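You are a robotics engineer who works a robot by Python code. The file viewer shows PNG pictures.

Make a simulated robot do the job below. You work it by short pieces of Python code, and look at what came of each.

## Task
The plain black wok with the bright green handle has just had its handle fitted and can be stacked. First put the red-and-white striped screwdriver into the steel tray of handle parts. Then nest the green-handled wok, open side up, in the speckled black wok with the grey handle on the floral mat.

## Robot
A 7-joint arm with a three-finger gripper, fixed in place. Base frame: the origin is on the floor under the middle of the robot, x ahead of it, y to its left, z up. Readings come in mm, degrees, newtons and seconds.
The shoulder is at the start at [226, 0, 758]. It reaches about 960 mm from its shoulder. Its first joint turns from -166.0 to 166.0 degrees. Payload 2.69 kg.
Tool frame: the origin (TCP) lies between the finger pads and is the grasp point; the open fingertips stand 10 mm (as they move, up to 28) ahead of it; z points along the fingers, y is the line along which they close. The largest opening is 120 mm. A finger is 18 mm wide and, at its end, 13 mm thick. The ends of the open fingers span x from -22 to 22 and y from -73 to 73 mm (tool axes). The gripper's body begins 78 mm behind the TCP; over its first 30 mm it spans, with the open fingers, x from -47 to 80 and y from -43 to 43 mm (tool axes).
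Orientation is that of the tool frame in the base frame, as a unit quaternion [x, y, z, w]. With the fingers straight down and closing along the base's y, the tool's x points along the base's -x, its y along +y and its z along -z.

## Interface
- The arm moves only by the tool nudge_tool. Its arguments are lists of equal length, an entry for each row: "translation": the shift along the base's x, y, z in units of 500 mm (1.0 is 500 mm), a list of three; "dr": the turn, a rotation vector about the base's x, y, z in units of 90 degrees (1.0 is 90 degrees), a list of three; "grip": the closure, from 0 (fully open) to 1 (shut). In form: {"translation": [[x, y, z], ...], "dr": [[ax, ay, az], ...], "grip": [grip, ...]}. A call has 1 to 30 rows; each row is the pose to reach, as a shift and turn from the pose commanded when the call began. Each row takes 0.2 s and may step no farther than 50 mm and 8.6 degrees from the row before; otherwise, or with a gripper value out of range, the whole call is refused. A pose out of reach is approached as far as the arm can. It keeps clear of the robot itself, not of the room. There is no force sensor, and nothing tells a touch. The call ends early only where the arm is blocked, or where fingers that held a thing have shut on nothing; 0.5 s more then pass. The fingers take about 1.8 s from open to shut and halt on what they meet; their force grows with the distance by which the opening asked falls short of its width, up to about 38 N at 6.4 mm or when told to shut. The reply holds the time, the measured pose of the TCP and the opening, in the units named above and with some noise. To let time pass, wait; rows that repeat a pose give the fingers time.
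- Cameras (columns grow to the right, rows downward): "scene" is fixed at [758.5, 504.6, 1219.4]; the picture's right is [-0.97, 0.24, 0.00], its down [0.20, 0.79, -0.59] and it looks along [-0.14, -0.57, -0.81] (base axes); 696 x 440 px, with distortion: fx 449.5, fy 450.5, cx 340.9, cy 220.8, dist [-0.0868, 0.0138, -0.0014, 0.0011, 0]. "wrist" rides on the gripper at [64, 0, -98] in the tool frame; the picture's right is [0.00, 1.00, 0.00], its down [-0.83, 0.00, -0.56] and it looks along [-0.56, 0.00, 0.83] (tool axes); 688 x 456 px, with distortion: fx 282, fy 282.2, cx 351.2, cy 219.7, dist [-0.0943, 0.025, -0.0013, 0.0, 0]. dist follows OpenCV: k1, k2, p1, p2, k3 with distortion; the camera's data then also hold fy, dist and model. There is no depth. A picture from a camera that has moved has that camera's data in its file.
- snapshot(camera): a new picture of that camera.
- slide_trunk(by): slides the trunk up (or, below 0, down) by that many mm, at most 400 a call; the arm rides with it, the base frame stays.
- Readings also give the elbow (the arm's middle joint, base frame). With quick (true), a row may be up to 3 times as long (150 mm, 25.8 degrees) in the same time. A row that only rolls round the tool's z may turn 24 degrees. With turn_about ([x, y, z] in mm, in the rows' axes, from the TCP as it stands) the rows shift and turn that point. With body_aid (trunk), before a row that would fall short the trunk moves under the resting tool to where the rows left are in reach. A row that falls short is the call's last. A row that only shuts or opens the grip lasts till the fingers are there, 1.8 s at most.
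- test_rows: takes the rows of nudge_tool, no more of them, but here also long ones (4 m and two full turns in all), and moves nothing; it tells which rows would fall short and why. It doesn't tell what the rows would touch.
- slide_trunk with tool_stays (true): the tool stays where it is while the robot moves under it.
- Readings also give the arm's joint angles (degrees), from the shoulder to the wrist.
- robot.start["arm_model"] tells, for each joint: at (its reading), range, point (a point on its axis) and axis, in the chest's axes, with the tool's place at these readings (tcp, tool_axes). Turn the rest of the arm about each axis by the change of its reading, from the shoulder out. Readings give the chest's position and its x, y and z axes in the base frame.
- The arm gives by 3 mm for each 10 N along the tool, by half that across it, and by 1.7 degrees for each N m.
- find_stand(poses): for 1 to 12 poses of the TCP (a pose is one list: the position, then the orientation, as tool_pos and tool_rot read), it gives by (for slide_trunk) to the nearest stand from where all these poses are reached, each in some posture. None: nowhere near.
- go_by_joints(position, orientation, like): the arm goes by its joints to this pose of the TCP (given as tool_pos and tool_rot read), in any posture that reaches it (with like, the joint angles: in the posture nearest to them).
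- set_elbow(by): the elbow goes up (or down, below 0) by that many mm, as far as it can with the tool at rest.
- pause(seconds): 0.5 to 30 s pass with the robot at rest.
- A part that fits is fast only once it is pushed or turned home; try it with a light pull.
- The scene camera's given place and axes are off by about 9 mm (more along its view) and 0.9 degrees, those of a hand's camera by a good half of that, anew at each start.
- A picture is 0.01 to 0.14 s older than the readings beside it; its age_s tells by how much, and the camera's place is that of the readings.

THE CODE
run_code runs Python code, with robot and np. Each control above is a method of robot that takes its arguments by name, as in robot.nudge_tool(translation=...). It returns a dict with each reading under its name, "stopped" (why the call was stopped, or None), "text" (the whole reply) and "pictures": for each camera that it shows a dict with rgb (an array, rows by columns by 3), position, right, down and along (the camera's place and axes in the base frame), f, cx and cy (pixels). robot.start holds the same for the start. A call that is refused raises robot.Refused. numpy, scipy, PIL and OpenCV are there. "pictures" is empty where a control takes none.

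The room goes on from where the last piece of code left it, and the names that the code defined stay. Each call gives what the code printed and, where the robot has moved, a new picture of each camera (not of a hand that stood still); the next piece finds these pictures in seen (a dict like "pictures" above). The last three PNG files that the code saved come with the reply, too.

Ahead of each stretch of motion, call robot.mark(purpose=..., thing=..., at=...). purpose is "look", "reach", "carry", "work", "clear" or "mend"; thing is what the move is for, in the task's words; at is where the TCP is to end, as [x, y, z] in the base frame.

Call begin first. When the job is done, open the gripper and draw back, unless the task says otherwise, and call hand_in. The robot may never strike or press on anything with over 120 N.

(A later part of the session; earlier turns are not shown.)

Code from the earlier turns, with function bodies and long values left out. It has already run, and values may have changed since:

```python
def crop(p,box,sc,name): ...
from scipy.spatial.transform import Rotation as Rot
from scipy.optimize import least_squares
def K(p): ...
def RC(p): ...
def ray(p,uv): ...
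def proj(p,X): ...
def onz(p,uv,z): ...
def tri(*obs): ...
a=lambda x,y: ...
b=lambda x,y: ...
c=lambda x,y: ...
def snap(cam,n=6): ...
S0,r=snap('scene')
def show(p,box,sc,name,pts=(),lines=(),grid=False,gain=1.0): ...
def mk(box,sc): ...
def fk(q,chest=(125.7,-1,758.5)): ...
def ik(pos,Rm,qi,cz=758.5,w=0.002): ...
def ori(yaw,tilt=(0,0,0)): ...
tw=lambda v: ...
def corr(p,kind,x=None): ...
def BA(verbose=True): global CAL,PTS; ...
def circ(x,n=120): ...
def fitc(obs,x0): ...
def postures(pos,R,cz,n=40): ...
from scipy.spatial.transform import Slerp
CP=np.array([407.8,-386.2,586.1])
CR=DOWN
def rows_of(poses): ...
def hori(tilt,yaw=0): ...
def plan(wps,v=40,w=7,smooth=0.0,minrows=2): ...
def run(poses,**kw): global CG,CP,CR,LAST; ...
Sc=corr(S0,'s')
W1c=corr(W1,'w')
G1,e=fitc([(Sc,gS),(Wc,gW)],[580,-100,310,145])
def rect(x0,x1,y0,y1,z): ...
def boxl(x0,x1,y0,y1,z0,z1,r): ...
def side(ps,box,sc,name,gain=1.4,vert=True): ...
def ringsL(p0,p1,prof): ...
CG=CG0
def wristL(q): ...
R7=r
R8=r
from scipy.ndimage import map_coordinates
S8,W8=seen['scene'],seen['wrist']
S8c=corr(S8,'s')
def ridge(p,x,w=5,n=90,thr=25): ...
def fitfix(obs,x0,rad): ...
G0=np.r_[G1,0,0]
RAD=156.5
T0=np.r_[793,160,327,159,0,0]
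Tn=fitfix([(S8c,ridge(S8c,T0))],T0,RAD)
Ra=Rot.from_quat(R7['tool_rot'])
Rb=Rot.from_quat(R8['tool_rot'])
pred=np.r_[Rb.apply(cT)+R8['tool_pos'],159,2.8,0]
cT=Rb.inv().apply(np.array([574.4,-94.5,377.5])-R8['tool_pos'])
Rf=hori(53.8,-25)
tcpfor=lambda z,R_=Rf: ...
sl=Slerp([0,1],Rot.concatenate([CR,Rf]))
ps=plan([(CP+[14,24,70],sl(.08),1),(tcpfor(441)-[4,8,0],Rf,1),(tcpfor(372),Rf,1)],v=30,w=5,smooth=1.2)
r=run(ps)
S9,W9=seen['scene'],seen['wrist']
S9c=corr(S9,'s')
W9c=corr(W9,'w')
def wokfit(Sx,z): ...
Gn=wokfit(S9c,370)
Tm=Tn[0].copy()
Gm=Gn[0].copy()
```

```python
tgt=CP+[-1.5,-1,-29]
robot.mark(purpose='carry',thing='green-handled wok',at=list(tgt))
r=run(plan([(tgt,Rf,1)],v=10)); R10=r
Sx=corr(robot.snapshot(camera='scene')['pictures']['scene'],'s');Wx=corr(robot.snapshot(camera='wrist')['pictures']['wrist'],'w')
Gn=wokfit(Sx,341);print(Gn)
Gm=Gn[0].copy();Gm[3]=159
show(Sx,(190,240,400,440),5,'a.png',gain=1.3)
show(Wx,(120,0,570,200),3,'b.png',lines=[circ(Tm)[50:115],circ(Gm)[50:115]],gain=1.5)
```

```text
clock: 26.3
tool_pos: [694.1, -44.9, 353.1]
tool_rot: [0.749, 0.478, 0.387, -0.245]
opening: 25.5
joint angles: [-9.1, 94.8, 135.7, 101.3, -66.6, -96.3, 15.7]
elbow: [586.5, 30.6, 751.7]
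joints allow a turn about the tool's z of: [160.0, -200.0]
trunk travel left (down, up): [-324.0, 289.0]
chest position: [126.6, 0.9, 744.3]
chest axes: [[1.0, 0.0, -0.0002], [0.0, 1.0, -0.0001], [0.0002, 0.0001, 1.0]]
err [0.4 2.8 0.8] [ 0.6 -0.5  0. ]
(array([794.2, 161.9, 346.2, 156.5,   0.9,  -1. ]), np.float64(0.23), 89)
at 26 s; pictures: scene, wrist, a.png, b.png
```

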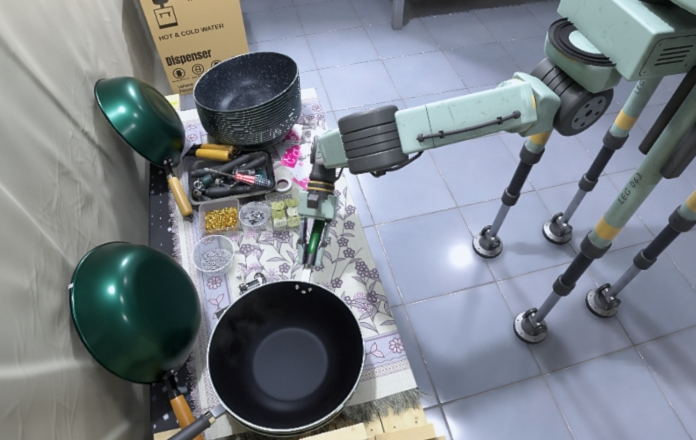

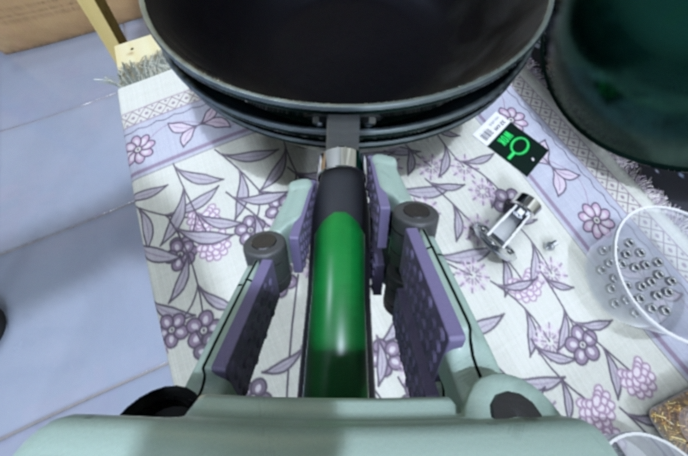

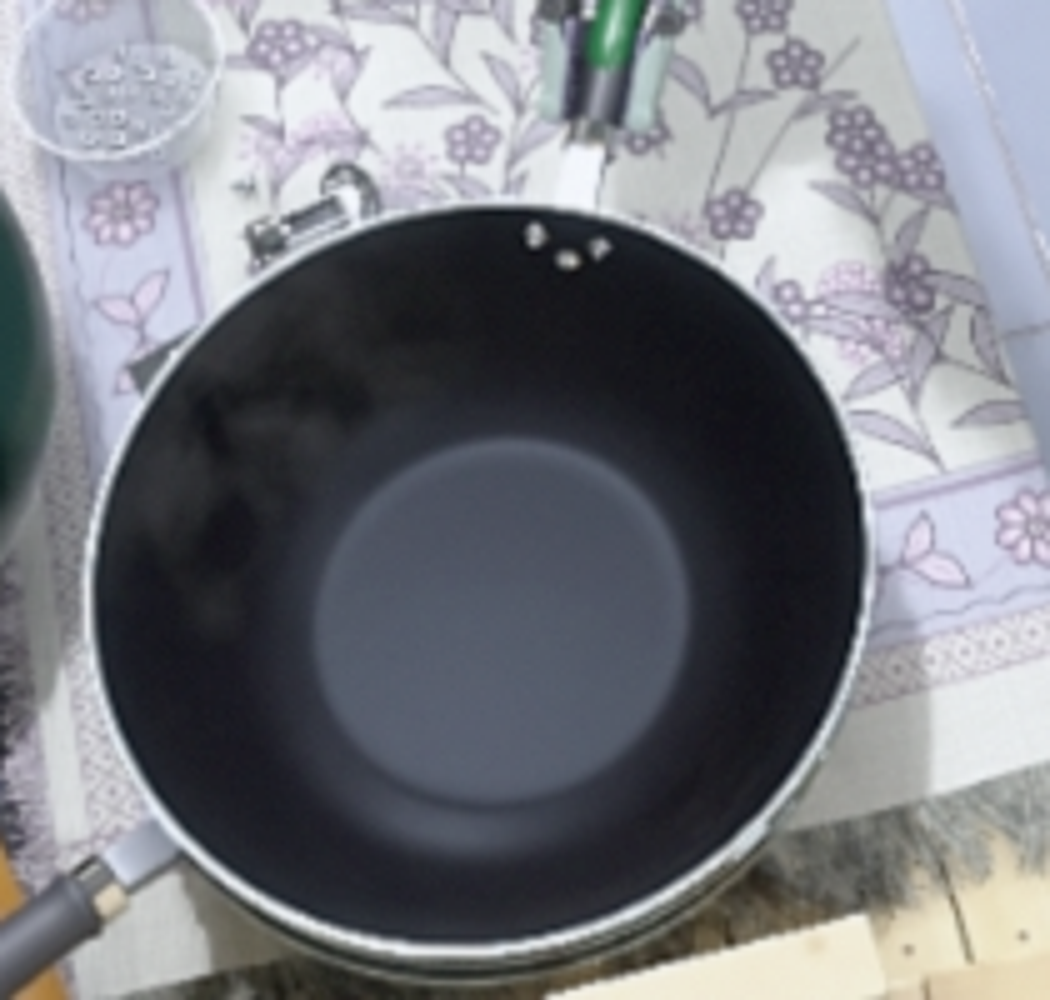

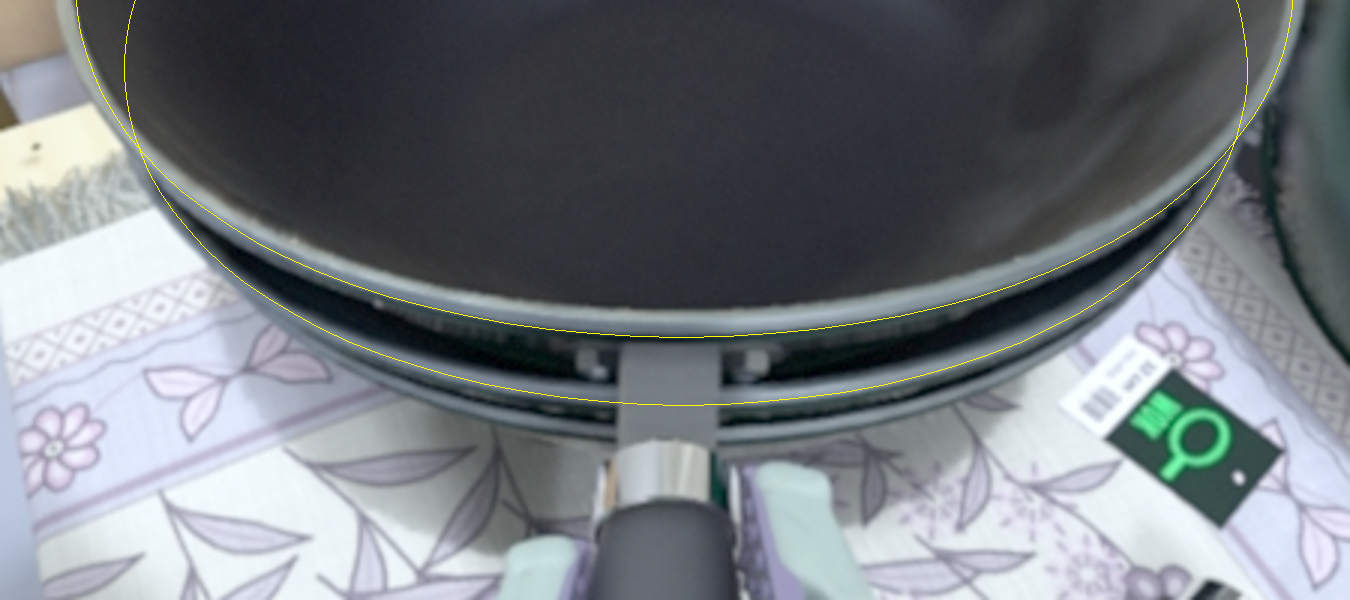

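```python
end=CP+np.array([-35,-70,135])
robot.mark(purpose='clear',thing='green-handled wok',at=list(end))
p0=CP.copy(); CG0=CG; CG=.55
ps=plan([(p0+[-5,-10,45],Rf,.45),(end,hori(48,-25),.1)],v=35,smooth=.7); CG=CG0
print(robot.test_rows(**rows_of(ps))['text'])
r=run([(p0,Rf,.55)]+ps)
Sx=corr(robot.snapshot(camera='scene')['pictures']['scene'],'s');Wx=corr(robot.snapshot(camera='wrist')['pictures']['wrist'],'w')
Gn=wokfit(Sx,341);print(Gn)
side([S0,Sx],(60,40,440,440),2,'a.png',gain=1.2,vert=False)
show(Wx,(150,0,550,200),3,'b.png',lines=[circ(Tm)[50:115]],gain=1.5)
```

```text
every row is in reach
clock: 29.6
tool_pos: [657.9, -117.6, 487.3]
tool_rot: [0.769, 0.493, 0.343, -0.218]
opening: 107.6
joint angles: [-10.1, 106.6, 119.1, 111.3, -81.4, -103.2, 17.1]
elbow: [575.2, 32.1, 835.3]
joints allow a turn about the tool's z of: [150.0, -190.0]
trunk travel left (down, up): [-324.0, 289.0]
chest position: [126.2, 1.0, 748.0]
chest axes: [[1.0, 0.0, -0.0001], [0.0, 1.0, 0.0001], [0.0001, -0.0001, 1.0]]
err [-0.8  0.1 -0. ] [-0.1 -0.1  0.3]
(array([793.8, 163.8, 342.6, 156.5,  -0.8,  -2.2]), np.float64(0.18), 89)
at 30 s; pictures: scene, wrist, a.png, b.png
```

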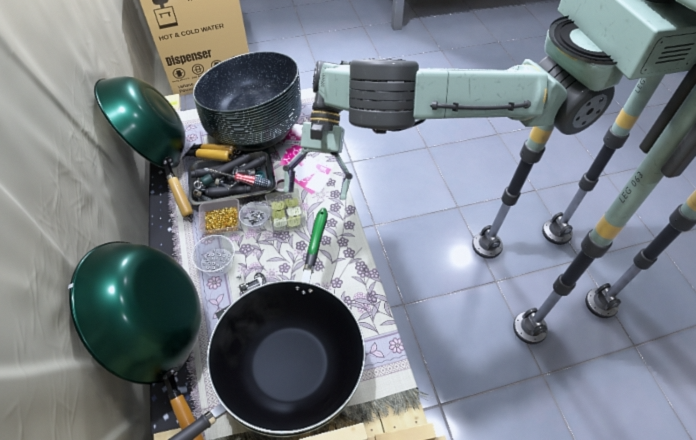

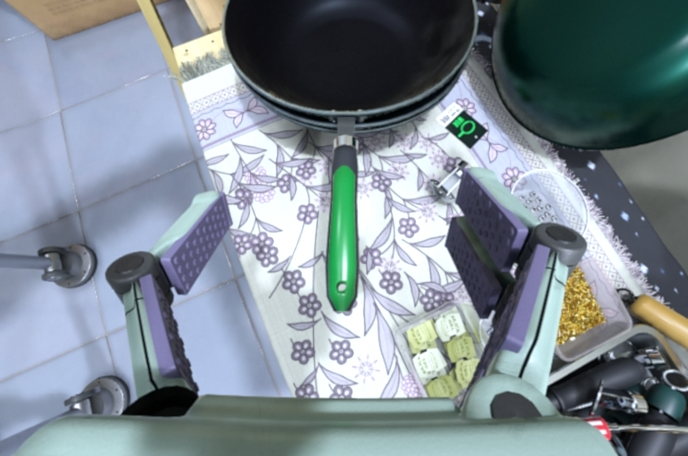

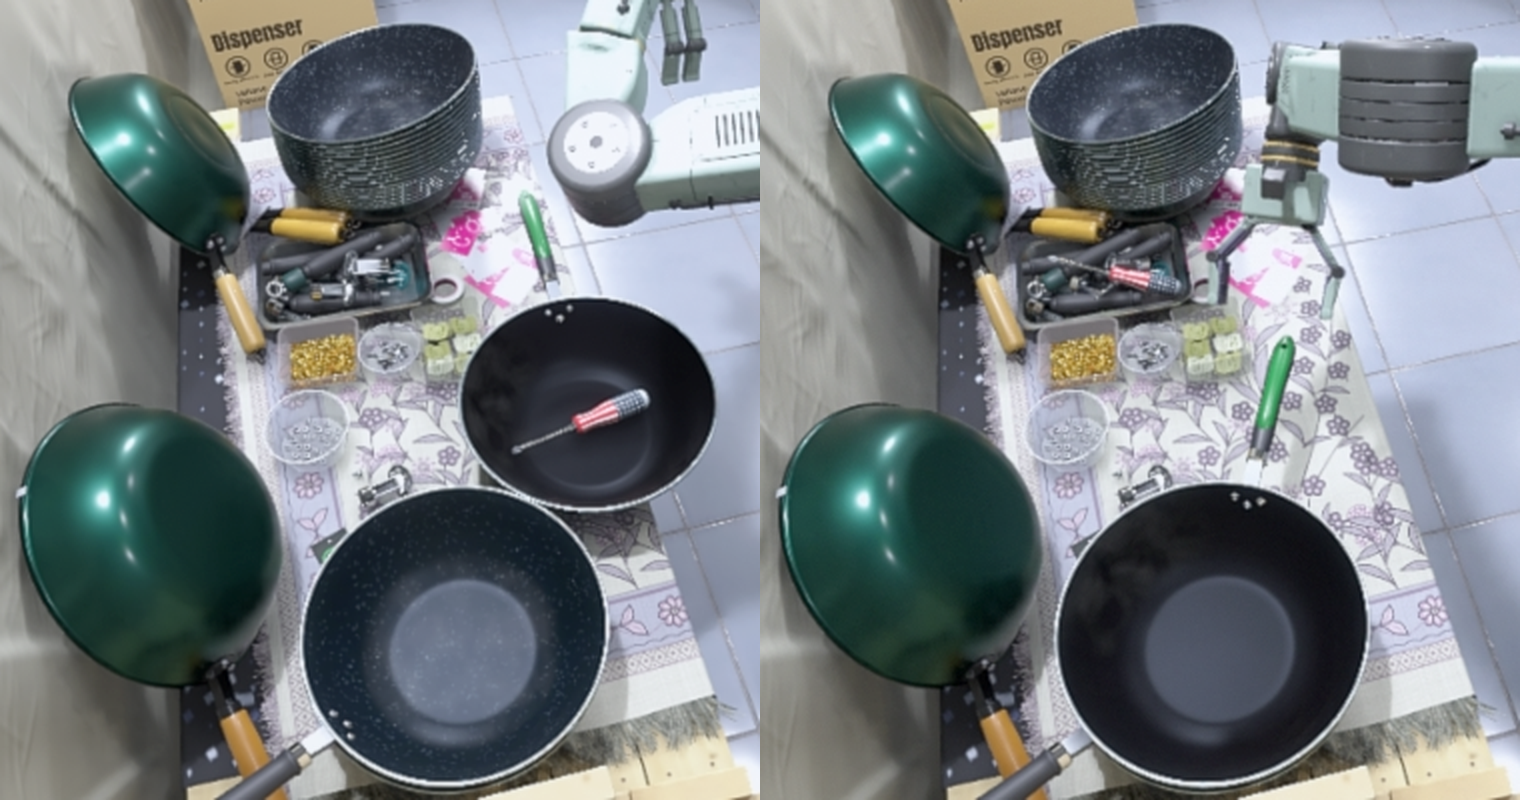

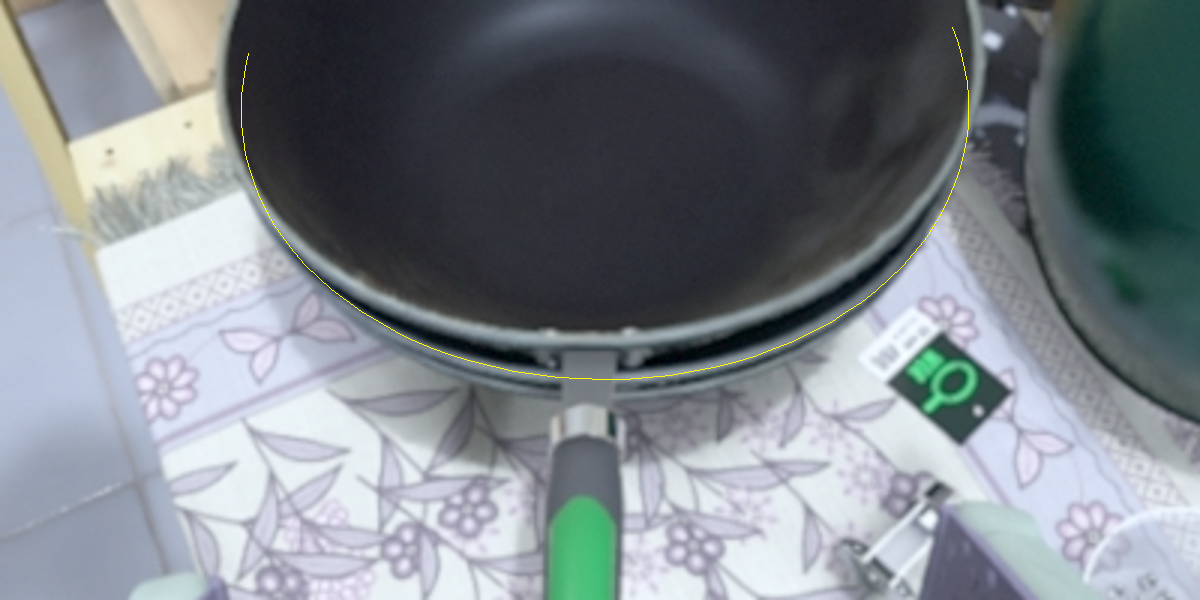

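Request:
hand_in()

```text
Handed in.
```

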